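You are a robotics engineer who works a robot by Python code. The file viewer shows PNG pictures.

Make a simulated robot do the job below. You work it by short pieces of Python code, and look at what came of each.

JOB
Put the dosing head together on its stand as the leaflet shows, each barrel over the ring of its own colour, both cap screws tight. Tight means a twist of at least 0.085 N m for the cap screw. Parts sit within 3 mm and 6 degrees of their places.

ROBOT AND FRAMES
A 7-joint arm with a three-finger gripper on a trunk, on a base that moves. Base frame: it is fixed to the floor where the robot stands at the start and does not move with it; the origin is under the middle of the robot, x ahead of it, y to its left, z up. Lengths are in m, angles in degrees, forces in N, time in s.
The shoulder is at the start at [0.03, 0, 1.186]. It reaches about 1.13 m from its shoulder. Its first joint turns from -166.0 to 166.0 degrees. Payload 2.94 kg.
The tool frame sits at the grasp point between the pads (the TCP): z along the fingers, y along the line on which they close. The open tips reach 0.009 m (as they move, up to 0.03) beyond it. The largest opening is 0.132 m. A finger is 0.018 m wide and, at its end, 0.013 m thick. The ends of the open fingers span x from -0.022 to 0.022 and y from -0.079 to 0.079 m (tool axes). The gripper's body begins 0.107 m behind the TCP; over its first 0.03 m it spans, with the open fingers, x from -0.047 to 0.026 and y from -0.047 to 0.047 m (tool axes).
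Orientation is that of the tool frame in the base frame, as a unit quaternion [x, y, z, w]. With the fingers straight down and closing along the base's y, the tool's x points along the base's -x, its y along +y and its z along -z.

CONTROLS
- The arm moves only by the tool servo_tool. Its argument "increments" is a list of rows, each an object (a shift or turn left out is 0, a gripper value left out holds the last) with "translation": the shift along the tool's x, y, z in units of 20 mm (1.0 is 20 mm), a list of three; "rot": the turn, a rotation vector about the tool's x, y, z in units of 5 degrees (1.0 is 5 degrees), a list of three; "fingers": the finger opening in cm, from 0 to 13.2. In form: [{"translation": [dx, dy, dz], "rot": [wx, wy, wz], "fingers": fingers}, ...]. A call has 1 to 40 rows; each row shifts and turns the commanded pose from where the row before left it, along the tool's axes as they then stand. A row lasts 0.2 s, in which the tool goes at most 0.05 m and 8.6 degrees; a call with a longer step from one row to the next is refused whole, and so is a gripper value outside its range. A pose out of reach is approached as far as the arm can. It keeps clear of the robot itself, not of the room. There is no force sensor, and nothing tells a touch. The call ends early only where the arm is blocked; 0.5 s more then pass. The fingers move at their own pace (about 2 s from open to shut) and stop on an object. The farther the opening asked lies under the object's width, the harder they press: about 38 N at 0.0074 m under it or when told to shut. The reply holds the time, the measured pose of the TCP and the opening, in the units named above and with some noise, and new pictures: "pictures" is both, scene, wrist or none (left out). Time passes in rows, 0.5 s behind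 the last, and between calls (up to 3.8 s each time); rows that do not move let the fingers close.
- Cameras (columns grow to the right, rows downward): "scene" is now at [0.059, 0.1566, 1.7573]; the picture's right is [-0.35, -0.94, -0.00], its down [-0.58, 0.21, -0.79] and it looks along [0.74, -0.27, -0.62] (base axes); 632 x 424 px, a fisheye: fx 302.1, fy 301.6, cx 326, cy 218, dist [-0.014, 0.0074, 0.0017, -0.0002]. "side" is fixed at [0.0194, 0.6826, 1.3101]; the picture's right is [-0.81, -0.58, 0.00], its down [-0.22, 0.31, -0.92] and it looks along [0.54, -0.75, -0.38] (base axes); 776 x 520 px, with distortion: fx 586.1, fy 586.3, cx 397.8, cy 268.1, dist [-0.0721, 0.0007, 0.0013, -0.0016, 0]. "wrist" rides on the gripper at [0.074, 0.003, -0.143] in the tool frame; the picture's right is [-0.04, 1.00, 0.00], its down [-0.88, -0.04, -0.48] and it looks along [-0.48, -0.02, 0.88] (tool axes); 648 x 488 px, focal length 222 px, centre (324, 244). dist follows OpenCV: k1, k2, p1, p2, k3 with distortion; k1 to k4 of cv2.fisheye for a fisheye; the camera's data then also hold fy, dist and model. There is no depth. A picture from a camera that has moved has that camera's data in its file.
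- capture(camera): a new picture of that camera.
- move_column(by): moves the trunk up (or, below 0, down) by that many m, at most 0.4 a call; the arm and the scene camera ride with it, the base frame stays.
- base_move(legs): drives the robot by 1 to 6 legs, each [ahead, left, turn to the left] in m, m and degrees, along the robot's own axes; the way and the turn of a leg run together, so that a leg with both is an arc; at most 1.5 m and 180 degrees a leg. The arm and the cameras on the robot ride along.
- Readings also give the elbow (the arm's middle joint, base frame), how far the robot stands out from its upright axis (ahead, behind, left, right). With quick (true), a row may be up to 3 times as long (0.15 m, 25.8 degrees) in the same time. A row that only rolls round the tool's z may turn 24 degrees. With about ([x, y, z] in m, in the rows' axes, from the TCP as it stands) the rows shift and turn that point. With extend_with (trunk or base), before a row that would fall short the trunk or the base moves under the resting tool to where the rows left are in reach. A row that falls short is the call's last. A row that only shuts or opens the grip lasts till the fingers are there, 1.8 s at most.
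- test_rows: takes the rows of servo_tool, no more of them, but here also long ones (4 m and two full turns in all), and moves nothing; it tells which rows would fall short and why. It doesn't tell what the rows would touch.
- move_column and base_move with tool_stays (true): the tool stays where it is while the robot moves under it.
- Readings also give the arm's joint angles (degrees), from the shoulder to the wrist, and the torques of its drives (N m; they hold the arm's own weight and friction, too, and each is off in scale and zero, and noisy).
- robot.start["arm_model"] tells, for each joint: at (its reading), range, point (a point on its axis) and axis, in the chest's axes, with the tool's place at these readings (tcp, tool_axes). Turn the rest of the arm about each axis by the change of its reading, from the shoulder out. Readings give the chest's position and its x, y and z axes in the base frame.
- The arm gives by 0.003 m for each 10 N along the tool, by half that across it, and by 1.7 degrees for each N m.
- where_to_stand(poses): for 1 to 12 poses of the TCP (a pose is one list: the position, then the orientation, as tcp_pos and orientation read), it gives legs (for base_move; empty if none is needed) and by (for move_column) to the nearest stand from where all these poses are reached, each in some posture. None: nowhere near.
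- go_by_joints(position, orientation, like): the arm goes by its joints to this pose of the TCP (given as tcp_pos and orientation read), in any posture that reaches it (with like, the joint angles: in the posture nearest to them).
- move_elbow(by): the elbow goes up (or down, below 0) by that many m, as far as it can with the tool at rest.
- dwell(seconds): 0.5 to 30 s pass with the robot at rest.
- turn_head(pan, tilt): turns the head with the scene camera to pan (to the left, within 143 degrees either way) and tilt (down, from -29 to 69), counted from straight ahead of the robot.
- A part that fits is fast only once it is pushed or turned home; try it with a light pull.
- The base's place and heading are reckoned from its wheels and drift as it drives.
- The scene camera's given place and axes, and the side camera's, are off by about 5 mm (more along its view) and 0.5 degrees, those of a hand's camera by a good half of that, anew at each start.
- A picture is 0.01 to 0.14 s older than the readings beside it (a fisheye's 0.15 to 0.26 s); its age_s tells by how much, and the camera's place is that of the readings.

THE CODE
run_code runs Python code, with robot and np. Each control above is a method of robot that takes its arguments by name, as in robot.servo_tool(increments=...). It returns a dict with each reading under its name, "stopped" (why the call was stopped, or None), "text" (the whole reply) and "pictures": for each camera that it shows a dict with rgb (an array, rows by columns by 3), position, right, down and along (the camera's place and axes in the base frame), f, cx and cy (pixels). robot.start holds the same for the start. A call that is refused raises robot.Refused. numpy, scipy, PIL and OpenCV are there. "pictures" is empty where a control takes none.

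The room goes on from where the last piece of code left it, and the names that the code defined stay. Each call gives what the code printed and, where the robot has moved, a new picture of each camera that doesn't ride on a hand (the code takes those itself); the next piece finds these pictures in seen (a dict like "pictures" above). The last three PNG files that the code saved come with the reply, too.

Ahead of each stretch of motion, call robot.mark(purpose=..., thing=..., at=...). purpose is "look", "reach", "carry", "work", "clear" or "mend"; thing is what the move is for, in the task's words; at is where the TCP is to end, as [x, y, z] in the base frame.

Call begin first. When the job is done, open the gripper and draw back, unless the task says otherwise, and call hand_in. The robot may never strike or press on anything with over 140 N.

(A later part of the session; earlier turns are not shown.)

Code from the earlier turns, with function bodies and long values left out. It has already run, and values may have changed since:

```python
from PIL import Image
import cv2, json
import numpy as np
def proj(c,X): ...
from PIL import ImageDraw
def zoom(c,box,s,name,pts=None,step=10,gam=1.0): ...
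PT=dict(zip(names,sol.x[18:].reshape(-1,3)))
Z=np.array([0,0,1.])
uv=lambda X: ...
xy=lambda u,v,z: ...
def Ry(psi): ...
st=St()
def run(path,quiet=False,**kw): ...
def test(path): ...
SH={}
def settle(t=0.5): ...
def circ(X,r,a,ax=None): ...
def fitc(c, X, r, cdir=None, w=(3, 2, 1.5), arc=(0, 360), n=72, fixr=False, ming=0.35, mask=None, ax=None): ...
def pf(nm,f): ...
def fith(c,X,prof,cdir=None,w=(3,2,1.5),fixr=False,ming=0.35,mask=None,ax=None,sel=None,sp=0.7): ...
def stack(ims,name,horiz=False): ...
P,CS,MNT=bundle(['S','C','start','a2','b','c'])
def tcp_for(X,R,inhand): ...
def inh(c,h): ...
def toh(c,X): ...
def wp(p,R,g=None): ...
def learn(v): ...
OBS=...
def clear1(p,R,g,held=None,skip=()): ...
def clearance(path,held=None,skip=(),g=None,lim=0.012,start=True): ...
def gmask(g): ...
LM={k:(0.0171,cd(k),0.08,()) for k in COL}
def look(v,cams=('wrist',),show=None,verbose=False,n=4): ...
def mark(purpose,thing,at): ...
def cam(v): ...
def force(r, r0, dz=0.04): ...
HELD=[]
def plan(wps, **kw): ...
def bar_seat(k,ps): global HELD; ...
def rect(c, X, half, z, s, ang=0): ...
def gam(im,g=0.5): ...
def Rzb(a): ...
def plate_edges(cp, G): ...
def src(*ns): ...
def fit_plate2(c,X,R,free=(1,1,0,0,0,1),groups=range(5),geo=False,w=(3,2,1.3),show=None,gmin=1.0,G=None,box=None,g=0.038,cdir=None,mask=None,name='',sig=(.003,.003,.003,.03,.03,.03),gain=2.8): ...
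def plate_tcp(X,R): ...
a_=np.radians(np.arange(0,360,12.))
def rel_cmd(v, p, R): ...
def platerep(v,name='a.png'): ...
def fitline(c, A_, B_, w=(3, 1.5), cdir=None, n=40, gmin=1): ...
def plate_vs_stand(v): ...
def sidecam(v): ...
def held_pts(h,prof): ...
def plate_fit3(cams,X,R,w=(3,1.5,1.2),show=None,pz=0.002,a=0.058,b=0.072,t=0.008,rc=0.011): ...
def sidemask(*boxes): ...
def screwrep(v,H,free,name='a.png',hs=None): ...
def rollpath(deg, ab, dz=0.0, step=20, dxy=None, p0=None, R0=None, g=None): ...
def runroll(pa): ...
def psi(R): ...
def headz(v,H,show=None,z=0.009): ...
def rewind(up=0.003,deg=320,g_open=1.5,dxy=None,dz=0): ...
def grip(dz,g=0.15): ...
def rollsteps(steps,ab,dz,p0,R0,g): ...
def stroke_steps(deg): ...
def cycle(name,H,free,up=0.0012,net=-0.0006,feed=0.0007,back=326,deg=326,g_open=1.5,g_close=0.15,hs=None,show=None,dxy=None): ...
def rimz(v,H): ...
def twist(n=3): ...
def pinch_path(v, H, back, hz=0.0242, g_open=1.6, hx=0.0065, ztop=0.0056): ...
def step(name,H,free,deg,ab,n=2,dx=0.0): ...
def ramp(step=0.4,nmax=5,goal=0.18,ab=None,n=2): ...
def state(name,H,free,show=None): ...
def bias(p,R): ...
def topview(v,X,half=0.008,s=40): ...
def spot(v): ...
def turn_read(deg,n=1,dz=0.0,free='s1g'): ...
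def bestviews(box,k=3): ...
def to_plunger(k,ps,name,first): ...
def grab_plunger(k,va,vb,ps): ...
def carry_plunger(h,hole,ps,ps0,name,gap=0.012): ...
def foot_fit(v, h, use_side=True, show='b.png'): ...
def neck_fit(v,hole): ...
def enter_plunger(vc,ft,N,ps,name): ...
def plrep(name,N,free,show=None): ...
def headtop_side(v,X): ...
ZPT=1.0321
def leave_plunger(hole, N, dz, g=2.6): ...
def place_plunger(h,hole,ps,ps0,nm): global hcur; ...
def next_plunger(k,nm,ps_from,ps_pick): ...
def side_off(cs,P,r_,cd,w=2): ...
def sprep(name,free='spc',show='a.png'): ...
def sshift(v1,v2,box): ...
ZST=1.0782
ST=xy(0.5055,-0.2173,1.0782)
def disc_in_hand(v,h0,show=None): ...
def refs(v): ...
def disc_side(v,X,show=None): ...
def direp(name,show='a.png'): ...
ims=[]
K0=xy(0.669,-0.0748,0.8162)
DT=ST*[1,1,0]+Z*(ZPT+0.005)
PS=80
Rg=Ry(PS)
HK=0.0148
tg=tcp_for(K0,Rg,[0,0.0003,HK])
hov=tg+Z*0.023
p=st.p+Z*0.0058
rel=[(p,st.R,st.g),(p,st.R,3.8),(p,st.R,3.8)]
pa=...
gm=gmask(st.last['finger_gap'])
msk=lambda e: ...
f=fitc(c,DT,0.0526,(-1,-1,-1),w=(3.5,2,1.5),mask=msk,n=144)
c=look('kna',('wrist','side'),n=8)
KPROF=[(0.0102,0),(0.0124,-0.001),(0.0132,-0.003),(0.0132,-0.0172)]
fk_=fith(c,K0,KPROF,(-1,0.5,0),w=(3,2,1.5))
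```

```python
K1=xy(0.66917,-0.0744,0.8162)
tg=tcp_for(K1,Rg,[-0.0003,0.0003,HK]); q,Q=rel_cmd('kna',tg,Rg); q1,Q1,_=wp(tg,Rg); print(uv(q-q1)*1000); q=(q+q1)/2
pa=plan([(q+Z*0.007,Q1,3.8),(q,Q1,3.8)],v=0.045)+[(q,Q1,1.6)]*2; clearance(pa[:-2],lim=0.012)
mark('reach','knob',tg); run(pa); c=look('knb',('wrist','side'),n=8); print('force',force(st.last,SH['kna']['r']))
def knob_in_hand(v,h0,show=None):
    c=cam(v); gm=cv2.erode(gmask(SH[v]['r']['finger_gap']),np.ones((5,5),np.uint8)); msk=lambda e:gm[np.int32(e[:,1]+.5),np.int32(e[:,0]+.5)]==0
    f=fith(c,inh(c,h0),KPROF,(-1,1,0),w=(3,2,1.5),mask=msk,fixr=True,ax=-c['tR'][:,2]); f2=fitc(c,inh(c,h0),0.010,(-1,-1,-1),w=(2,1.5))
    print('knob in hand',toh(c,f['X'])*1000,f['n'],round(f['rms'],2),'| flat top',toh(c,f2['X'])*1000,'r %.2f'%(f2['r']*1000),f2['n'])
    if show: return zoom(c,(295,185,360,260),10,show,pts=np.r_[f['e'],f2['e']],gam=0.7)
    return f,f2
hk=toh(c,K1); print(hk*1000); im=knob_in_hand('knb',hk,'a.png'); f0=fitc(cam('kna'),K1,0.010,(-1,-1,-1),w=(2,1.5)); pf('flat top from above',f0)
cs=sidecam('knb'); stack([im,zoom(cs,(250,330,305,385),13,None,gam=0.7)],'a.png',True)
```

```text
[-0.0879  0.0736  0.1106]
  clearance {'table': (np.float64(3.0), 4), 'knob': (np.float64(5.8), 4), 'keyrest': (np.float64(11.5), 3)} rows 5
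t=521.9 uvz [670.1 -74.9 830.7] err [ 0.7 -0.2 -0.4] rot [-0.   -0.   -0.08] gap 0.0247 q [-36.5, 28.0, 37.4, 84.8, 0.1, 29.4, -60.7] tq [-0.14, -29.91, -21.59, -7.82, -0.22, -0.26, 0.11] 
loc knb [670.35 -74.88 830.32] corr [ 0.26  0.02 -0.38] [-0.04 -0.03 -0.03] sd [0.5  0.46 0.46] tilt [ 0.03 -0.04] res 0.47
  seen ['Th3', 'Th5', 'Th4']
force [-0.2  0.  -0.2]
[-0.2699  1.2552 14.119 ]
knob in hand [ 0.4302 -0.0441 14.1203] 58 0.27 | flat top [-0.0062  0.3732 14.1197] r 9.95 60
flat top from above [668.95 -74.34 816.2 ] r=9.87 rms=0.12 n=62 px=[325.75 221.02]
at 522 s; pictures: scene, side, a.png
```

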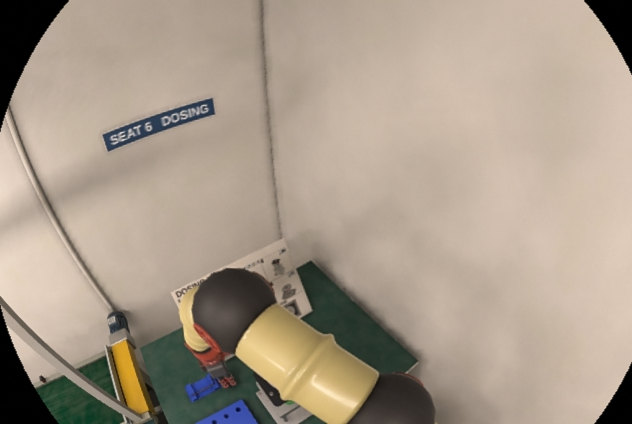

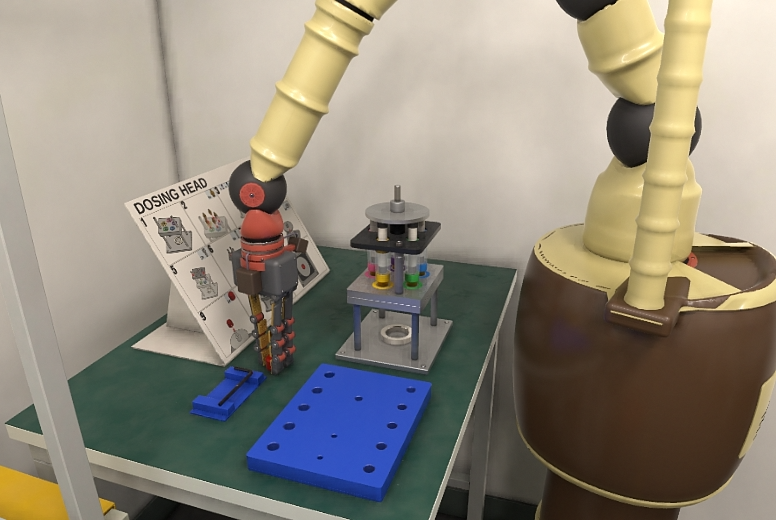

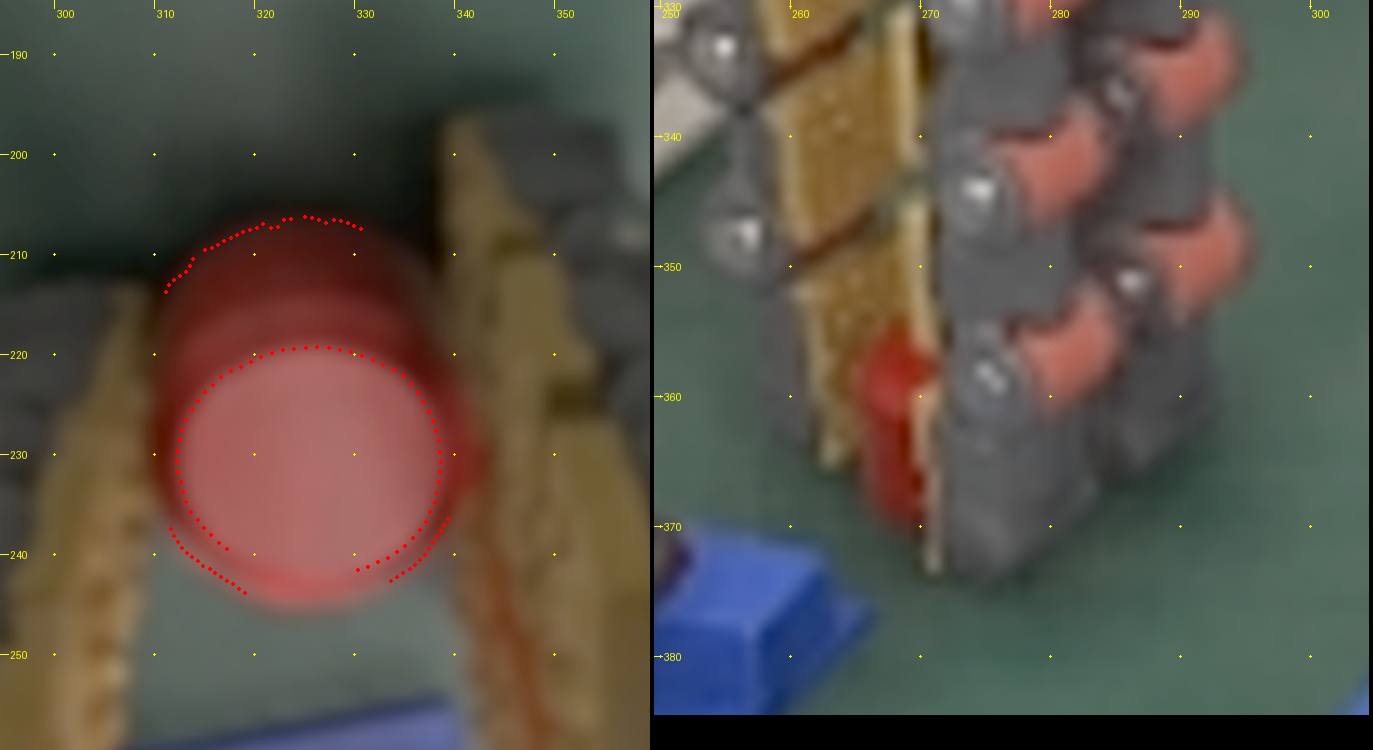

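```python
c=cam('dif'); gm=gmask(SH['dif']['r']['finger_gap']); msk=lambda e:gm[np.int32(e[:,1]+.5),np.int32(e[:,0]+.5)]==0
f=fitc(c,DT*[1,1,0]+Z*1.038,0.0526,(-1,-1,-1),w=(3.5,2,1.5),mask=msk,n=144); pf('rim',f); DT=f['X']
fs_=fitc(c,ST,0.005,None,w=(2.5,1.5),fixr=True); pf('spindle top',fs_)
fb=fitc(c,DT+Z*0.016,0.012,None,w=(2.5,1.5),fixr=True); pf('disc hub top',fb)
hk=np.array([0.0,0.00035,0.0141]); fkn=hk+[0,0,0.018]; hp_=held_pts(hk,[(0.013,0),(0.013,0.009),(0.013,0.018),(0.005,0.018)])
OBS.pop('knob'); ST2=DT*[1,1,0]+Z*ZST+xy(0.0002,0.0002,0); Rp=Ry(80)
hov=tcp_for(ST2+Z*0.012,Rp,fkn); print(uv(hov))
wps=[(st.p+Z*0.05,None,None),wp(xy(0.655,-0.085,1.04),Rp),wp(xy(0.585,-0.15,1.135),Rp),wp(hov*[1,1,0]+Z*1.14,Rp),wp(hov,Rp)]
pa=plan(wps,v=0.22,w=41,blend=0.018); s=clearance(pa,held=hp_,g=0.025,lim=0.04,skip=('table',)); assert min([v[0] for v in s.values()]+[99])>8; test(pa)
mark('carry','knob',tcp_for(ST2-Z*0.012,Rp,fkn)); run(pa); settle(); HELD[:]=[hp_]
PT['dtop']=DT; LM['dtop']=(0.0526,(-1,-1,-1),0.12,('disc','dischub','spindle'))
c=look('knc',('wrist','side'),n=10); learn('knc'); cs=sidecam('knc')
gm=gmask(st.last['finger_gap']); f=fitc(c,DT,0.0526,(-1,-1,-1),w=(3.5,2,1.5),mask=msk,n=144); pf('rim',f)
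im=knob_in_hand('knc',hk,'a.png'); print('knob bottom - spindle top',uv(inh(c,fkn)-ST2)*1000)
x0,y0=np.int32(proj(cs,ST2)[0])
stack([zoom(c,(265,140,385,270),6,None,pts=np.r_[f['e'],proj(c,circ(DT+Z*0.016,0.012,a_))],gam=0.7),zoom(cs,(x0-28,y0-35,x0+28,y0+30),12,None,gam=0.7,pts=np.r_[proj(cs,circ(inh(c,fkn),0.0125,a_)),proj(cs,circ(ST2,0.005,a_[::3]))])],'a.png',True)
```

```text
rim [ 505.05 -218.04 1038.  ] r=52.58 rms=0.11 n=93 px=[325.32 222.9 ]
spindle top [ 505.32 -217.59 1078.2 ] r=5.00 rms=0.24 n=46 px=[326.05 246.92]
disc hub top [ 504.63 -217.79 1054.  ] r=12.00 rms=0.19 n=51 px=[325.77 230.67]
[ 0.5056 -0.2179  1.1223]
  clearance {'keyrest': (np.float64(10.3), 0), 'spindle': (np.float64(11.7), 12), 'keyblock': (np.float64(15.8), 0), 'dischub': (np.float64(36.6), 12)} rows 13
every row is in reach
t=525.1 uvz [ 507.6 -218.9 1122.2] err [ 2.  -1.  -0.1] rot [ 0.06 -0.1   0.  ] gap 0.0247 q [-24.0, -16.7, 28.9, 115.6, 0.1, 52.0, -73.2] tq [0.45, -12.28, -17.58, -11.0, -0.09, -0.26, 0.08] 
t=525.6 uvz [ 507.9 -218.9 1122. ] err [ 2.3 -1.  -0.3] rot [-0.   -0.   -0.07] gap 0.0247 q [-24.0, -16.6, 28.9, 115.5, 0.1, 52.0, -73.2] tq [-0.11, -12.63, -17.82, -11.09, -0.14, -0.16, 0.1] 
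loc knc [ 507.29 -218.37 1122.1 ] corr [-0.64  0.51  0.1 ] [ 0.01  0.01 -0.  ] sd [0.39 0.39 0.6 ] tilt [-0.01  0.01] res 0.43
  seen ['dtop']
  off [1.01 1.89 0.57] [-0.17  0.26  0.31] pred [-0.69  2.35  0.77]
rim [ 505.18 -218.19 1038.  ] r=52.58 rms=0.11 n=97 px=[327.   202.34]
knob in hand [ 0.2321  1.2628 14.1002] 62 0.18 | flat top [-0.1146  0.6088 14.1001] r 9.89 43
knob bottom - spindle top [ 1.6935 -0.4568 11.8001]
at 526 s; pictures: scene, side, a.png
```

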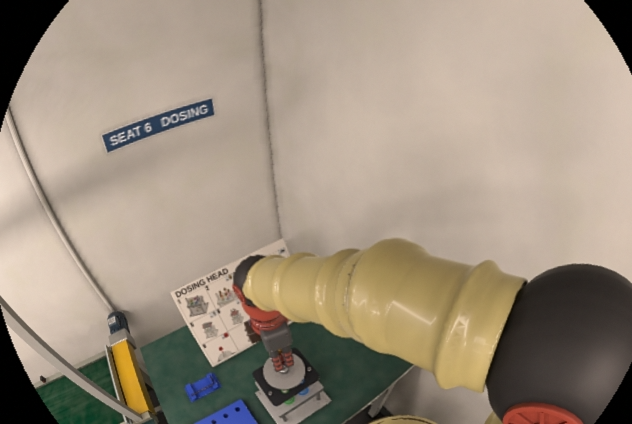

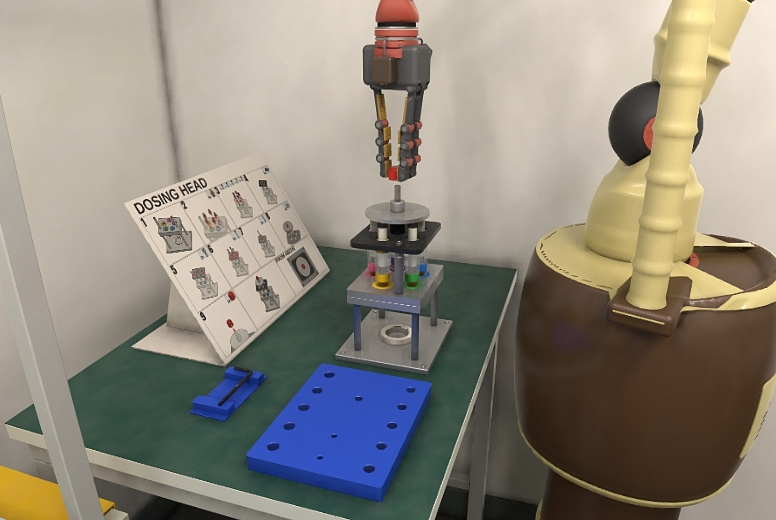

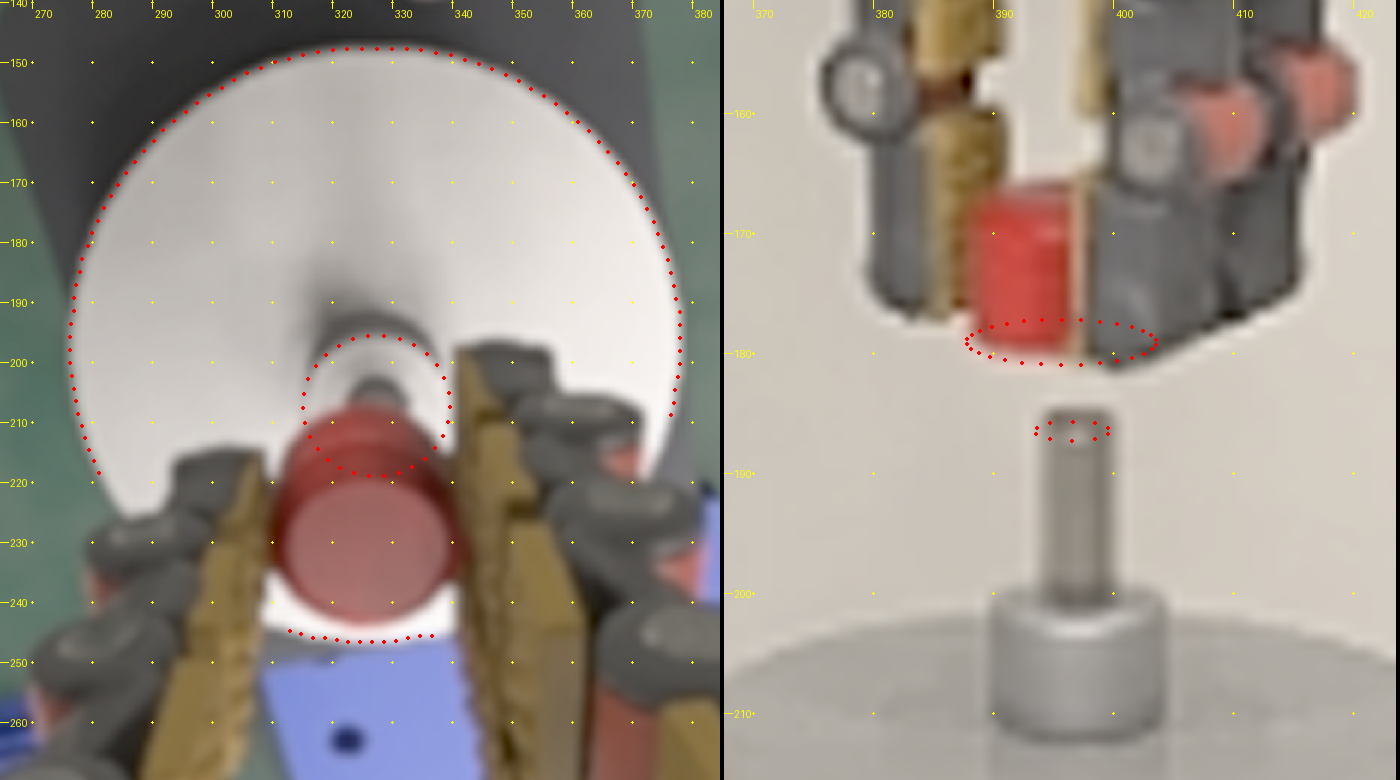

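```python
hk=np.array([0.0,0.00045,0.0141]); fkn=hk+[0,0,0.018]; ST2=xy(0.5054,-0.2178,ZST)
tg=tcp_for(ST2-Z*0.005,Rp,fkn); q,Q=rel_cmd('knc',tg,Rp); q1,Q1,_=wp(tg,Rp); print(uv(q-q1)*1000); q=(q+q1)/2
mark('work','knob',tg-Z*0.007)
run(plan([(q+Z*0.009,Q1,None),(q,Q1,None)],v=0.02,blend=0.002))
def knrep(name,show='a.png'):
    c=look(name,('wrist','side'),n=6); e=uv(inh(c,fkn)-ST2); F=force(st.last,SH['knc']['r']); print('knob bottom - spindle top',e*1000,'force',F,'gap',st.last['finger_gap'])
    cs=sidecam(name); x0,y0=np.int32(proj(cs,ST2)[0]); stack([zoom(c,(295,190,355,260),11,None,gam=0.7),zoom(cs,(x0-28,y0-30,x0+28,y0+30),13,None,gam=0.7)],show,True); return e,F
e,F=knrep('knd')
```

```text
[-0.7756  0.1822  0.0565]
t=527.2 uvz [ 505.7 -217.7 1106.1] err [0.3 0.1 0.8] rot [ 0.16 -0.04 -0.07] gap 0.0247 q [-24.0, -16.2, 30.2, 116.2, 0.2, 49.6, -73.2] tq [0.46, -12.4, -17.28, -10.45, -0.23, -0.17, 0.07] 
loc knd [ 505.14 -217.72 1106.05] corr [-0.55 -0.06 -0.05] [-0.    0.01 -0.  ] sd [0.46 0.39 0.58] tilt [0.03 0.16] res 0.39
  seen ['dtop']
knob bottom - spindle top [-0.6833  0.2482 -4.2511] force [-0.   0.5  1.3] gap 0.0247
at 527 s; pictures: scene, side, a.png
```

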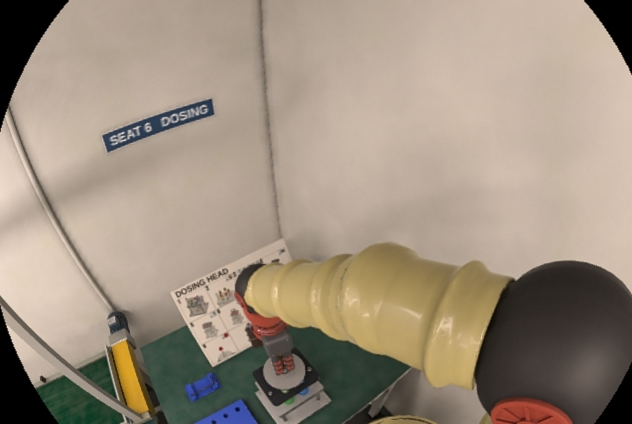

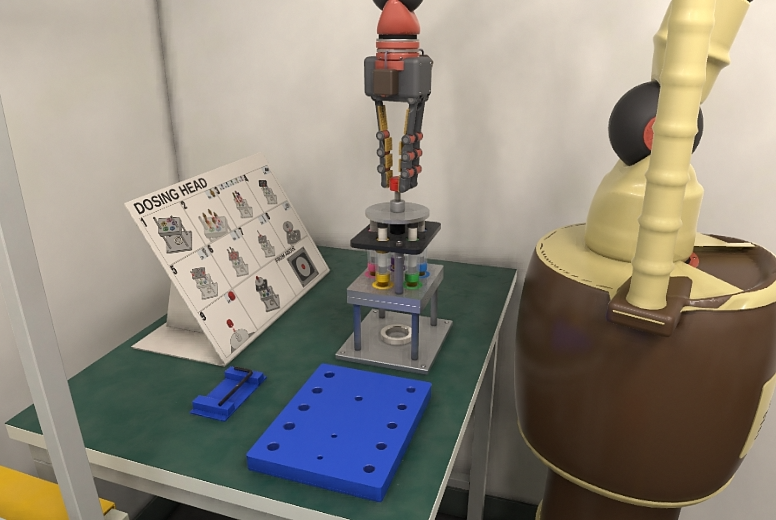

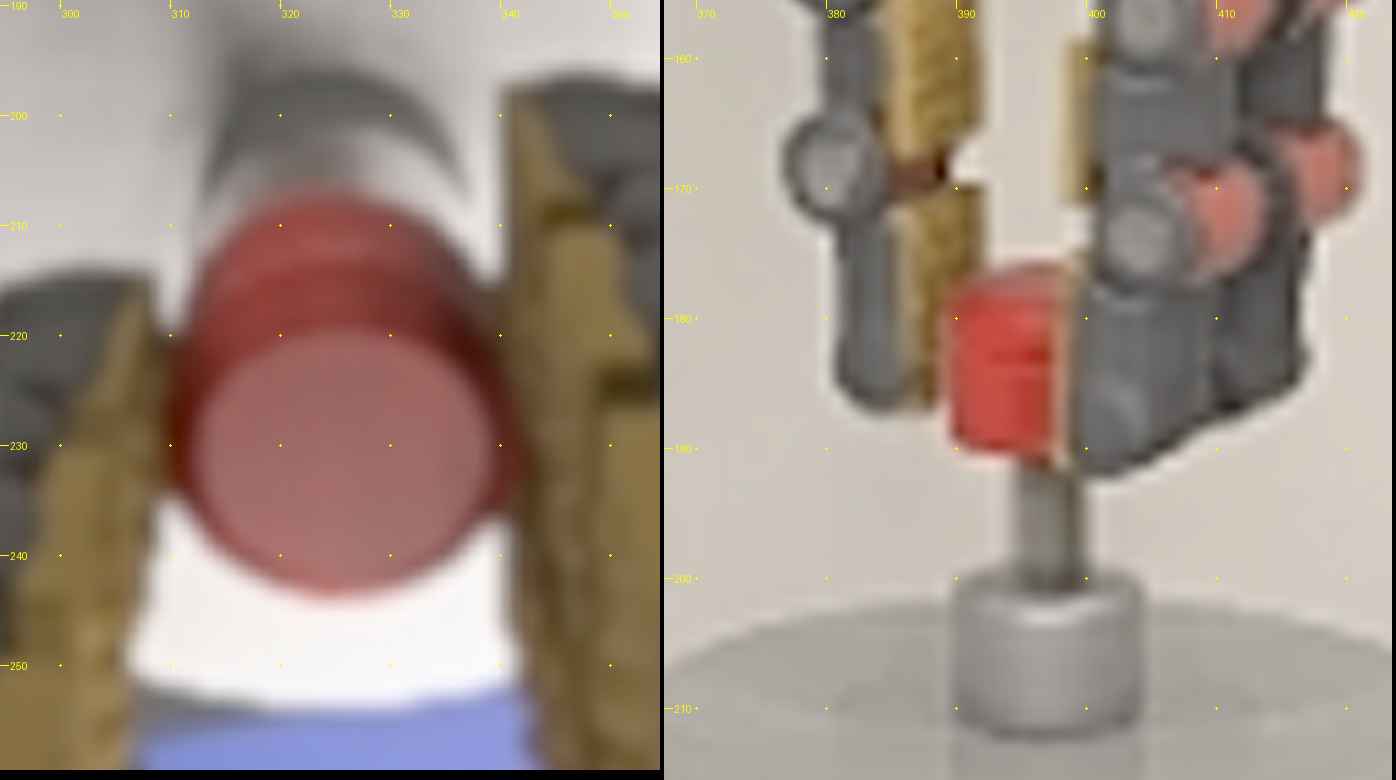

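```python
run(plan([(st.p-Z*0.0145,None,None)],v=0.022)); e,F=knrep('kne')
```

```text
t=528.5 uvz [ 505.9 -217.4 1100.1] err [0.6 0.4 9.3] rot [ 0.16 -0.06 -0.  ] gap 0.0247 q [-24.1, -15.4, 30.5, 115.8, 0.2, 49.0, -73.1] tq [0.4, -4.71, -9.45, -6.14, -0.36, -1.83, 0.11] 
loc kne [ 505.42 -217.27 1100.12] corr [-0.46  0.13  0.02] [ 0.    0.01 -0.  ] sd [0.44 0.39 0.58] tilt [0.03 0.16] res 0.36
  seen ['dtop']
knob bottom - spindle top [ -0.4049   0.6993 -10.1823] force [-5.5  0.4 23.2] gap 0.0247
at 529 s; pictures: scene, side, a.png
```

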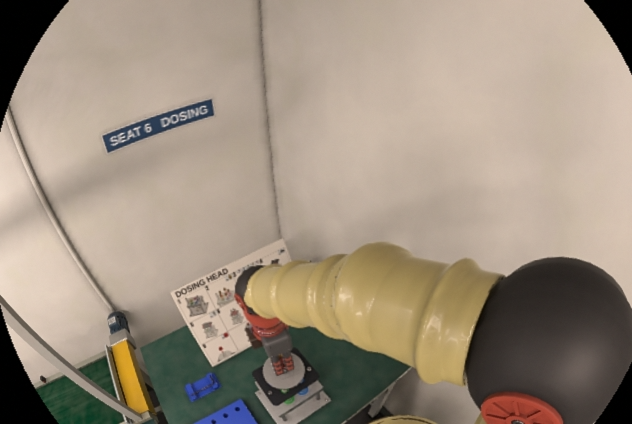

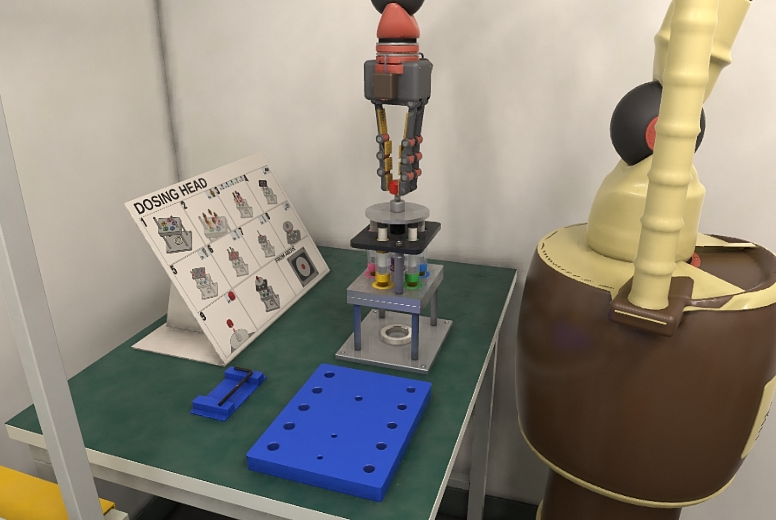

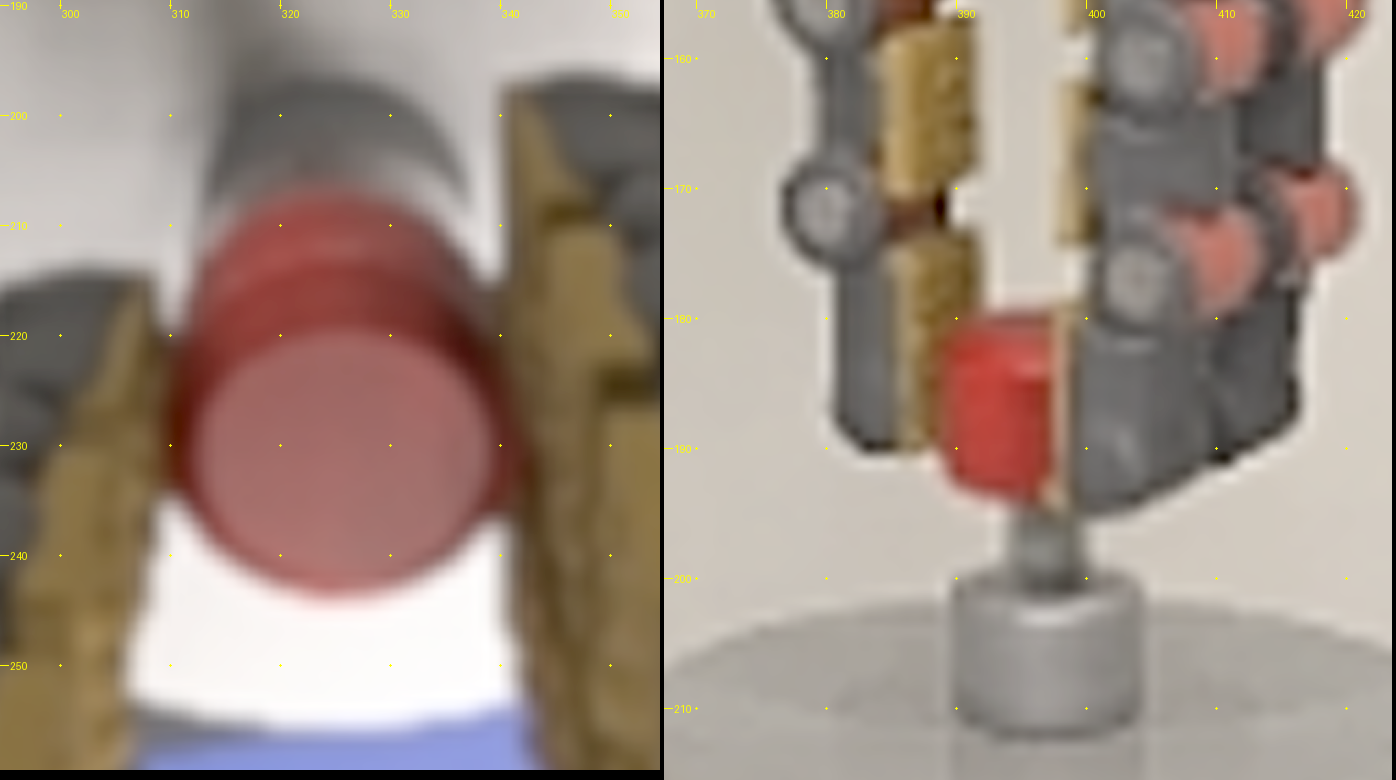

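```python
run(plan([(st.p-Z*0.004,None,None)],v=0.02)); e,F=knrep('knf')
print('fingers',sshift('kne','knf',(400,165,424,198)),'knob',sshift('kne','knf',(389,177,397,197)),'disc hub',sshift('kne','knf',(388,202,406,215)))
```

```text
t=529.1 uvz [ 505.9 -217.4 1100. ] err [ 0.6  0.4 13.2] rot [ 0.03 -0.28  0.08] gap 0.0247 q [-24.2, -15.4, 30.6, 115.9, 0.1, 48.7, -73.0] tq [-0.1, -2.22, -5.79, -3.07, -0.15, -1.8, 0.04] 
loc knf [ 505.36 -217.18 1100.04] corr [-0.52  0.22  0.04] [ 0.    0.01 -0.  ] sd [0.49 0.42 0.58] tilt [0.25 0.03] res 0.46
  seen ['dtop']
knob bottom - spindle top [ -0.3439   0.711  -10.2603] force [-5.3 -0.6 31.3] gap 0.0247
fingers [-0.01  0.02  1.  ] knob [-0.01 -0.02  0.99] disc hub [0.01 0.02 1.  ]
at 529 s; pictures: scene, side, a.png
```

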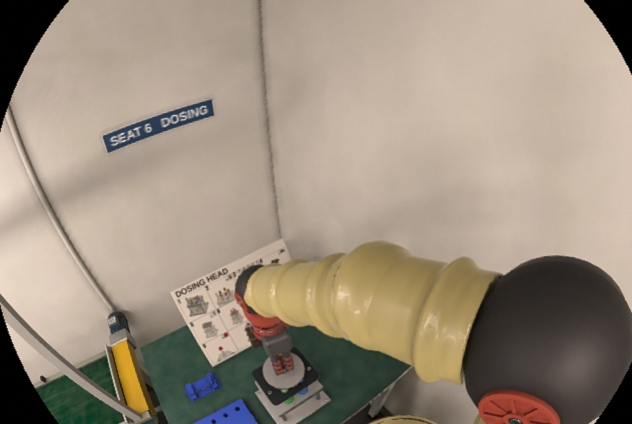

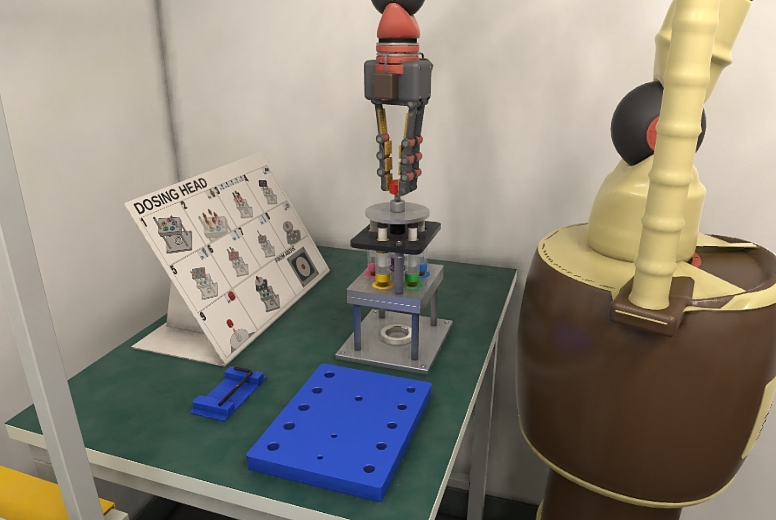

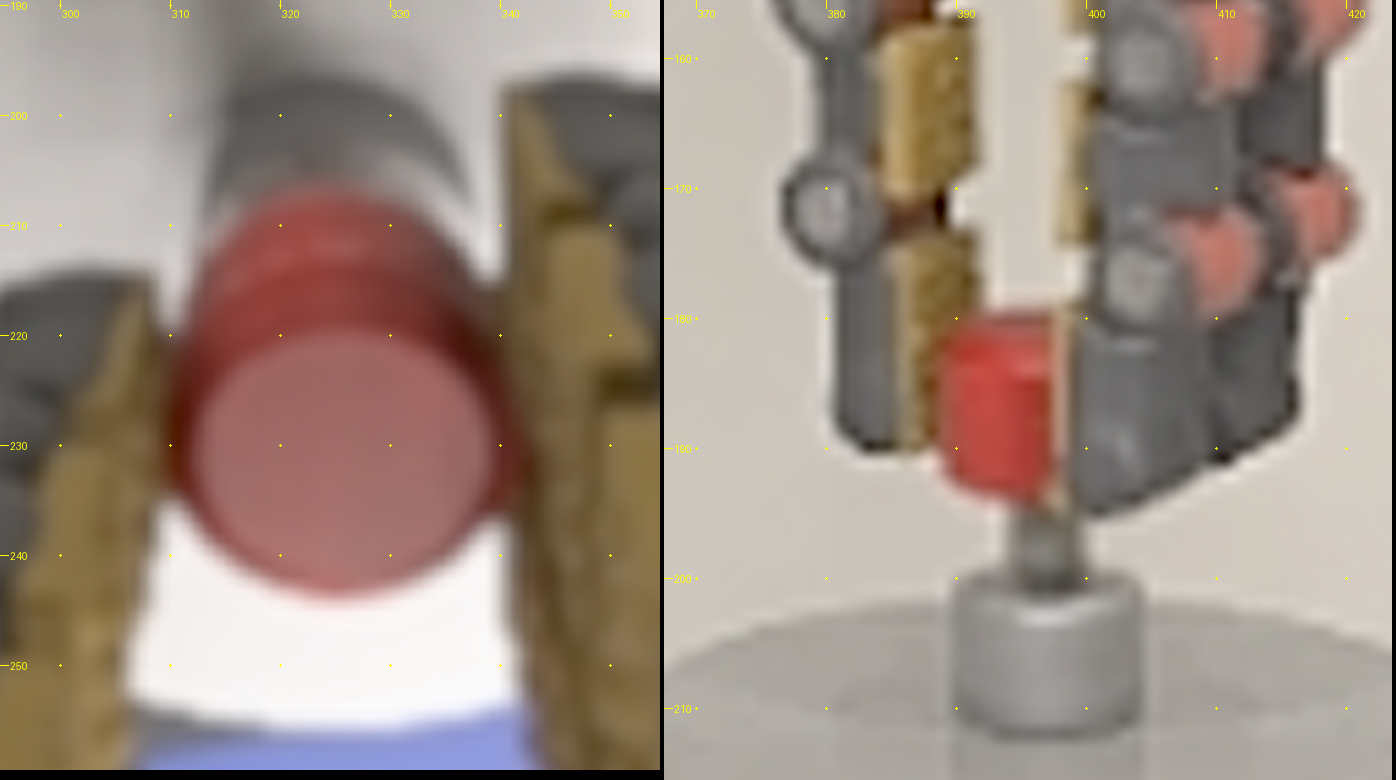

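```python
run(plan([(st.p+Z*0.0157,None,None)],v=0.035)); e,F=knrep('kng')
print('fingers',sshift('knf','kng',(400,165,424,198)),'knob',sshift('knf','kng',(389,177,397,197)),'disc hub',sshift('knf','kng',(388,202,406,215)))
```

```text
t=530.3 uvz [ 506.  -217.4 1100.1] err [ 0.6  0.4 -2.4] rot [ 0.06 -0.1   0.09] gap 0.0247 q [-24.2, -16.0, 30.5, 116.4, 0.1, 48.9, -73.0] tq [0.49, -13.87, -18.79, -11.27, -0.22, 0.11, 0.03] 
loc kng [ 505.51 -217.21 1100.14] corr [-0.47  0.21  0.04] [ 0.    0.01 -0.  ] sd [0.41 0.38 0.58] tilt [0.09 0.06] res 0.35
  seen ['dtop']
knob bottom - spindle top [ -0.2839   0.7001 -10.157 ] force [ 0.9  0.6 -2.8] gap 0.0247
fingers [-0.05  0.01  1.  ] knob [-0.14 -0.04  1.  ] disc hub [-0.01 -0.01  1.  ]
at 530 s; pictures: scene, side, a.png
```

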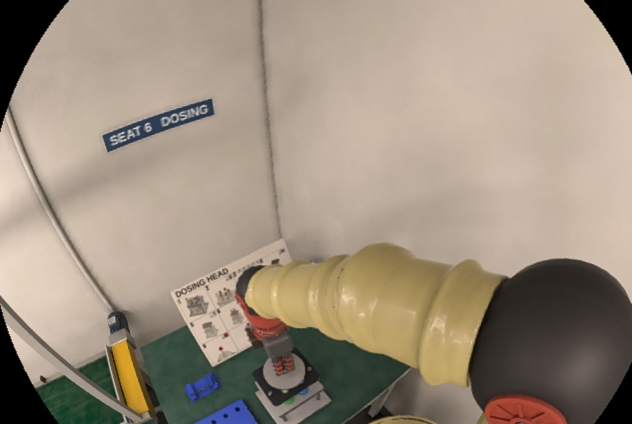

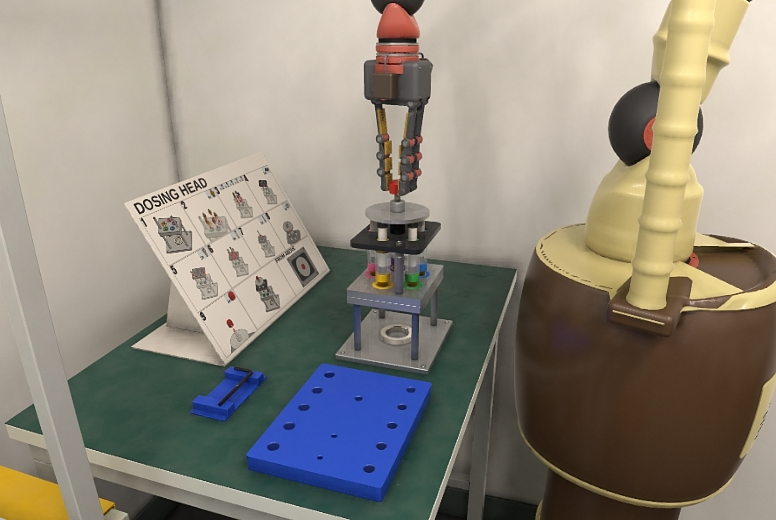

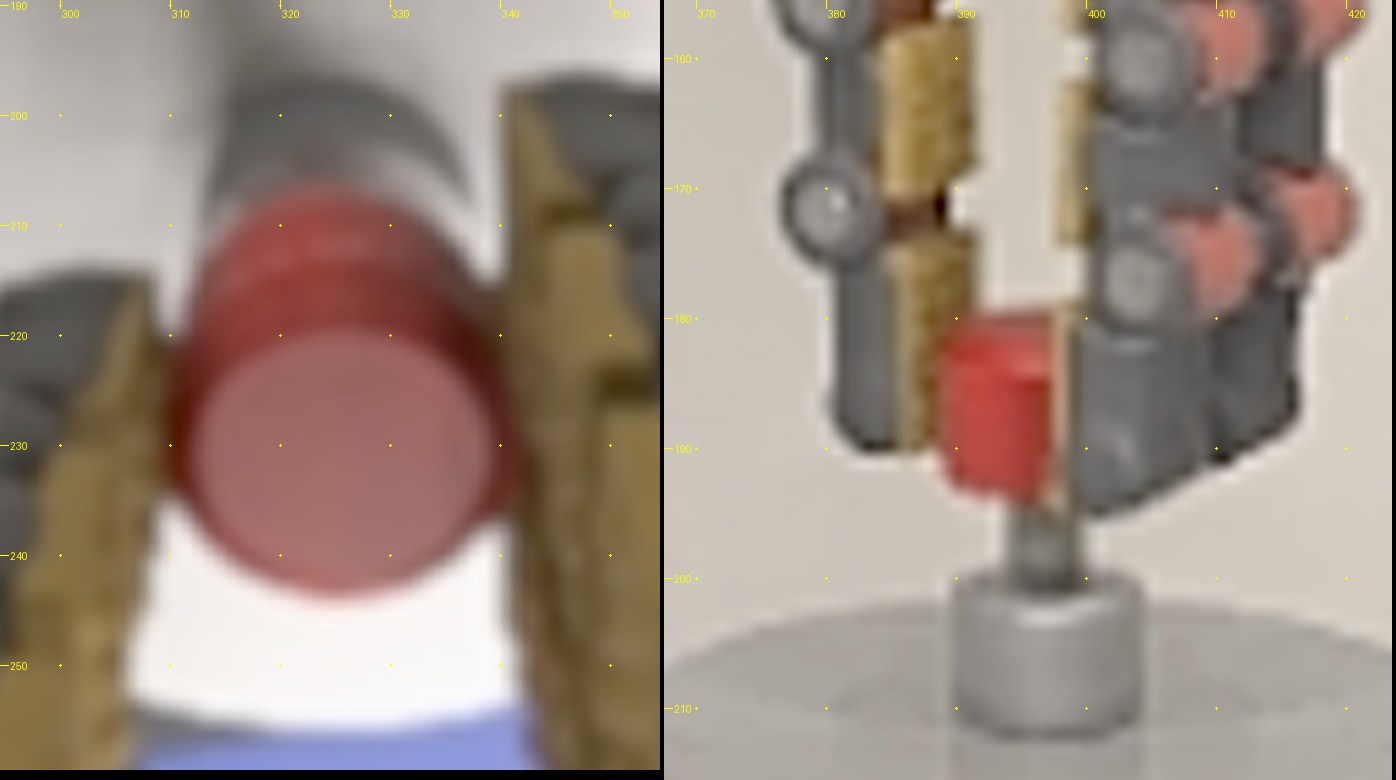

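```python
run(plan([(st.p+Z*0.0015,None,None)],v=0.02)); e,F=knrep('knh')
print('fingers',sshift('knf','knh',(400,165,424,198)),'knob',sshift('knf','knh',(389,177,397,197)),'disc hub',sshift('knf','knh',(388,202,406,215)))
```

```text
t=531.3 uvz [ 504.7 -216.  1103.9] err [-0.7  1.8 -0.1] rot [-0.04 -0.16  0.09] gap 0.0247 q [-24.3, -16.1, 30.4, 116.4, 0.0, 49.1, -72.9] tq [-0.57, -12.14, -17.26, -10.46, -0.16, -0.16, 0.12] 
loc knh [ 504.6  -216.71 1103.73] corr [-0.15 -0.71 -0.17] [-0.01  0.   -0.  ] sd [0.41 0.71 0.63] tilt [ 0.15 -0.05] res 0.71
  seen ['dtop']
knob bottom - spindle top [-1.162   1.1425 -6.574 ] force [ 0.  -0.1  1.5] gap 0.0247
fingers [ 0.5  -1.54  1.  ] knob [ 0.28 -1.54  0.98] disc hub [ 0.03 -0.04  0.99]
at 531 s; pictures: scene, side, a.png
```

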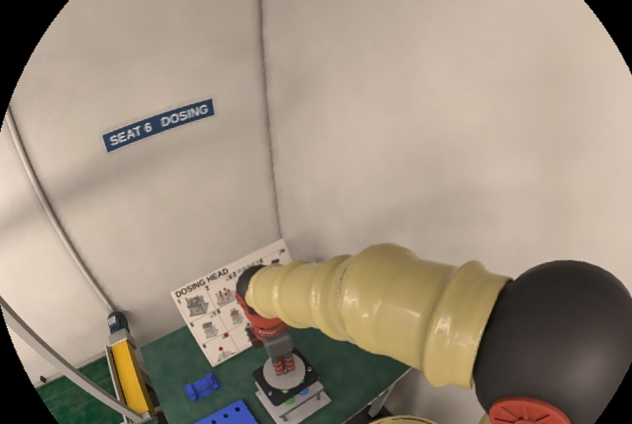

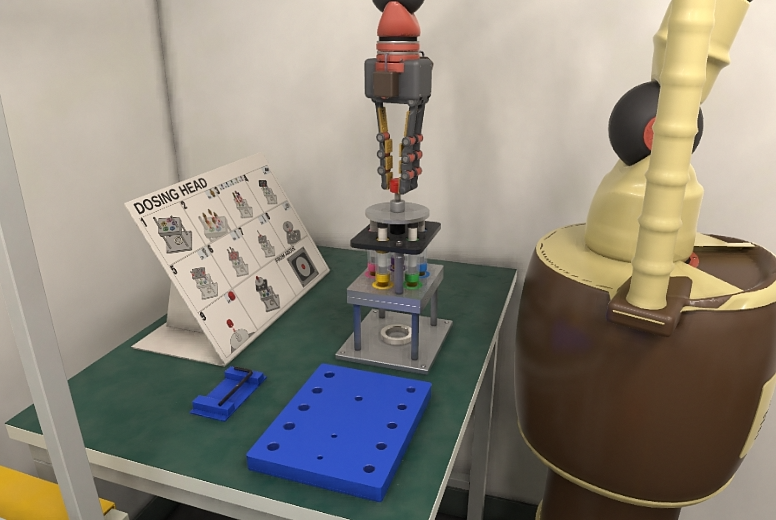

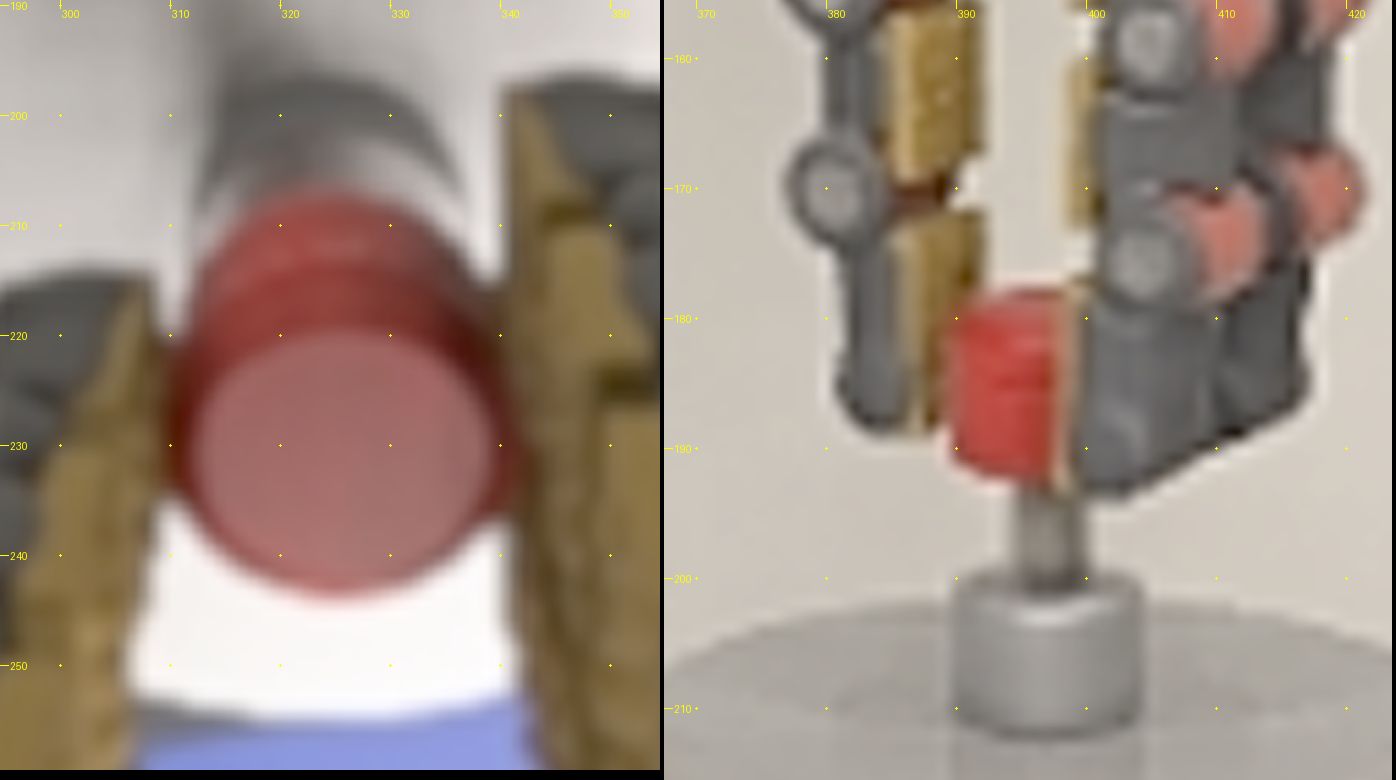

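```python
for v in ['kna','knc','knd','kne','knf','kng','knh']:
    cs=sidecam(v); o1,r1,rt=side_off(cs,np.array([ST2*[1,1,0]+Z*z for z in (1.0595,1.0605,1.0615,1.0625)]),0.005,(1,1,1)); o2,r2,_=side_off(cs,np.array([ST2*[1,1,0]+Z*z for z in (1.044,1.046,1.048,1.050)]),0.012,(1,1,1))
    print(v,'shaft',np.round(o1,2),'hub',np.round(o2,2), 'tq',np.round(SH[v]['r']['joint torques'],2))
ims=[zoom(sidecam(v),(378,172,416,240),9,None,gam=0.6,step=0) for v in ('knc','knd','kng','knh')]; stack(ims,'a.png',True)
for v in ['n2d2','n2d3','n3d3','n5d3','n4d3','bvd3','bbd3','pld3','p1g','p1h','sph']:
    r=SH[v]['r']; p0,R0,_=SH[v]['cmd']; print(v,'meas-cmd z',round((np.array(r['tcp_pos'])-p0)[2]*1000,2),'true z',round(CS[v]['tp'][2]*1000,2))
for v in ['knc','knd','kne','knf','kng','knh','spc','spd','spe','spf','spg','sph','spi']:
    r=SH[v]['r']; p0,R0,_=SH[v]['cmd']; print(v,'meas-cmd',np.round(uv(np.array(r['tcp_pos'])-p0)*1000,2),'F',force(r,SH['spc']['r']) if v[0]=='s' else force(r,SH['knh']['r']))
```

```text
kna shaft [0.68 0.63 0.64 0.68] hub [0.91 0.9  0.88 0.83] tq [  0.02 -29.2  -21.64  -7.91  -0.17  -0.17   0.09]
knc shaft [0.71 0.67 0.7  0.77] hub [0.91 0.89 0.89 0.86] tq [ -0.11 -12.63 -17.82 -11.09  -0.14  -0.16   0.1 ]
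knd shaft [1.06 1.09 1.15 1.19] hub [0.94 0.94 0.91 0.9 ] tq [  0.46 -12.4  -17.28 -10.45  -0.23  -0.17   0.07]
kne shaft [0.63 0.68 0.73 0.71] hub [0.87 0.87 0.87 0.84] tq [ 0.4  -4.71 -9.45 -6.14 -0.36 -1.83  0.11]
knf shaft [0.6  0.61 0.62 0.52] hub [0.88 0.88 0.86 0.85] tq [-0.1  -2.22 -5.79 -3.07 -0.15 -1.8   0.04]
kng shaft [0.45 0.47 0.47 0.38] hub [0.9  0.88 0.87 0.85] tq [  0.49 -13.87 -18.79 -11.27  -0.22   0.11   0.03]
knh shaft [1.11 1.09 1.13 1.16] hub [0.94 0.92 0.91 0.91] tq [ -0.57 -12.14 -17.26 -10.46  -0.16  -0.16   0.12]
n2d2 meas-cmd z 8.38 true z 953.67
n2d3 meas-cmd z -1.42 true z 953.66
n3d3 meas-cmd z -0.81 true z 952.15
n5d3 meas-cmd z -1.09 true z 951.84
n4d3 meas-cmd z -0.7 true z 952.37
bvd3 meas-cmd z -1.63 true z 1007.5
bbd3 meas-cmd z -0.98 true z 1007.09
pld3 meas-cmd z 6.15 true z 1033.36
p1g meas-cmd z 11.37 true z 1049.01
p1h meas-cmd z -0.03 true z 1051.77
sph meas-cmd z -2.71 true z 1085.3
knc meas-cmd [-1.63  4.1   0.47] F [-0.   0.1 -1.5]
knd meas-cmd [-2.8   4.93  1.4 ] F [-0.1  0.6 -0.2]
kne meas-cmd [-2.61  5.19  9.9 ] F [-5.6  0.4 21.7]
knf meas-cmd [-2.61  5.19 13.8 ] F [-5.4 -0.5 29.8]
kng meas-cmd [-2.52  5.16 -1.8 ] F [ 0.9  0.7 -4.3]
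knh meas-cmd [-3.74  6.6   0.5 ] F [ 0.  0. -0.]
spc meas-cmd [-3.98  4.19  0.06] F [ 0.  0. -0.]
spd meas-cmd [-4.18  4.9   2.69] F [-1.1 -0.6  4.2]
spe meas-cmd [-3.4   4.02  5.59] F [-2.4 -1.1 14. ]
spf meas-cmd [-3.01  4.95  8.59] F [-3.1 -2.4 20.9]
spg meas-cmd [-2.88  5.01 12.49] F [-4.9 -3.3 30.2]
sph meas-cmd [-2.98  5.04 -2.71] F [ 2.7 -1.5 -5.7]
spi meas-cmd [-2.86  5.74  0.19] F [-0.1  0.1  0.4]
at 531 s; pictures: a.png
```

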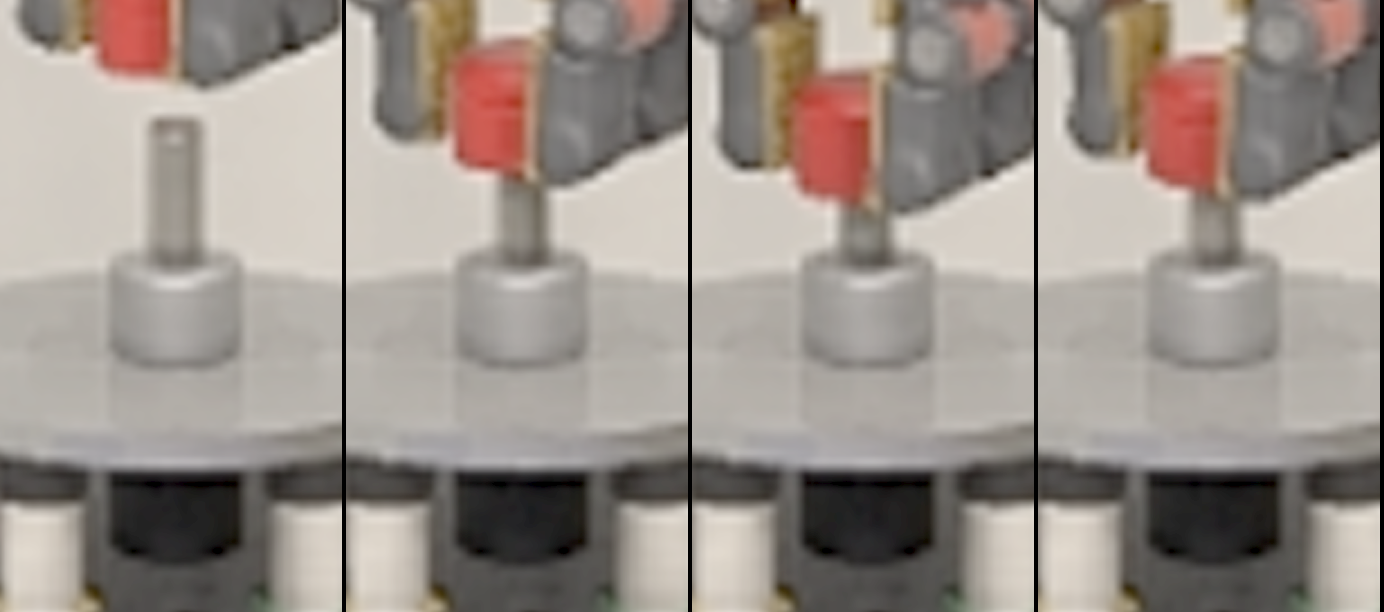

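```python
mark('mend','knob',cam('knh')['tp']+Z*0.0095)
run(plan([(st.p+Z*0.0095+xy(0.0004,-0.0007,0),None,None)],v=0.03)); e,F=knrep('kni')
print('disc hub',sshift('knf','kni',(388,202,406,215)),'disc rim',sshift('knf','kni',(362,203,380,220)))
```

```text
t=532.5 uvz [ 506.3 -216.9 1114.1] err [0.3 1.6 0.6] rot [-0.04 -0.15  0.09] gap 0.0247 q [-24.2, -16.4, 29.6, 116.0, 0.1, 50.6, -72.9] tq [0.17, -12.34, -17.21, -10.89, -0.04, -0.24, 0.06] 
loc kni [ 505.84 -216.94 1114.06] corr [-0.41 -0.06 -0.04] [-0.    0.01 -0.  ] sd [0.53 0.44 0.59] tilt [ 0.15 -0.04] res 0.43
  seen ['dtop']
knob bottom - spindle top [0.0809 0.9114 3.7576] force [-0.2 -0.3  1.2] gap 0.0247
disc hub [ 0.01 -0.04  0.97] disc rim [0.01 0.01 1.  ]
at 533 s; pictures: scene, side, a.png
```

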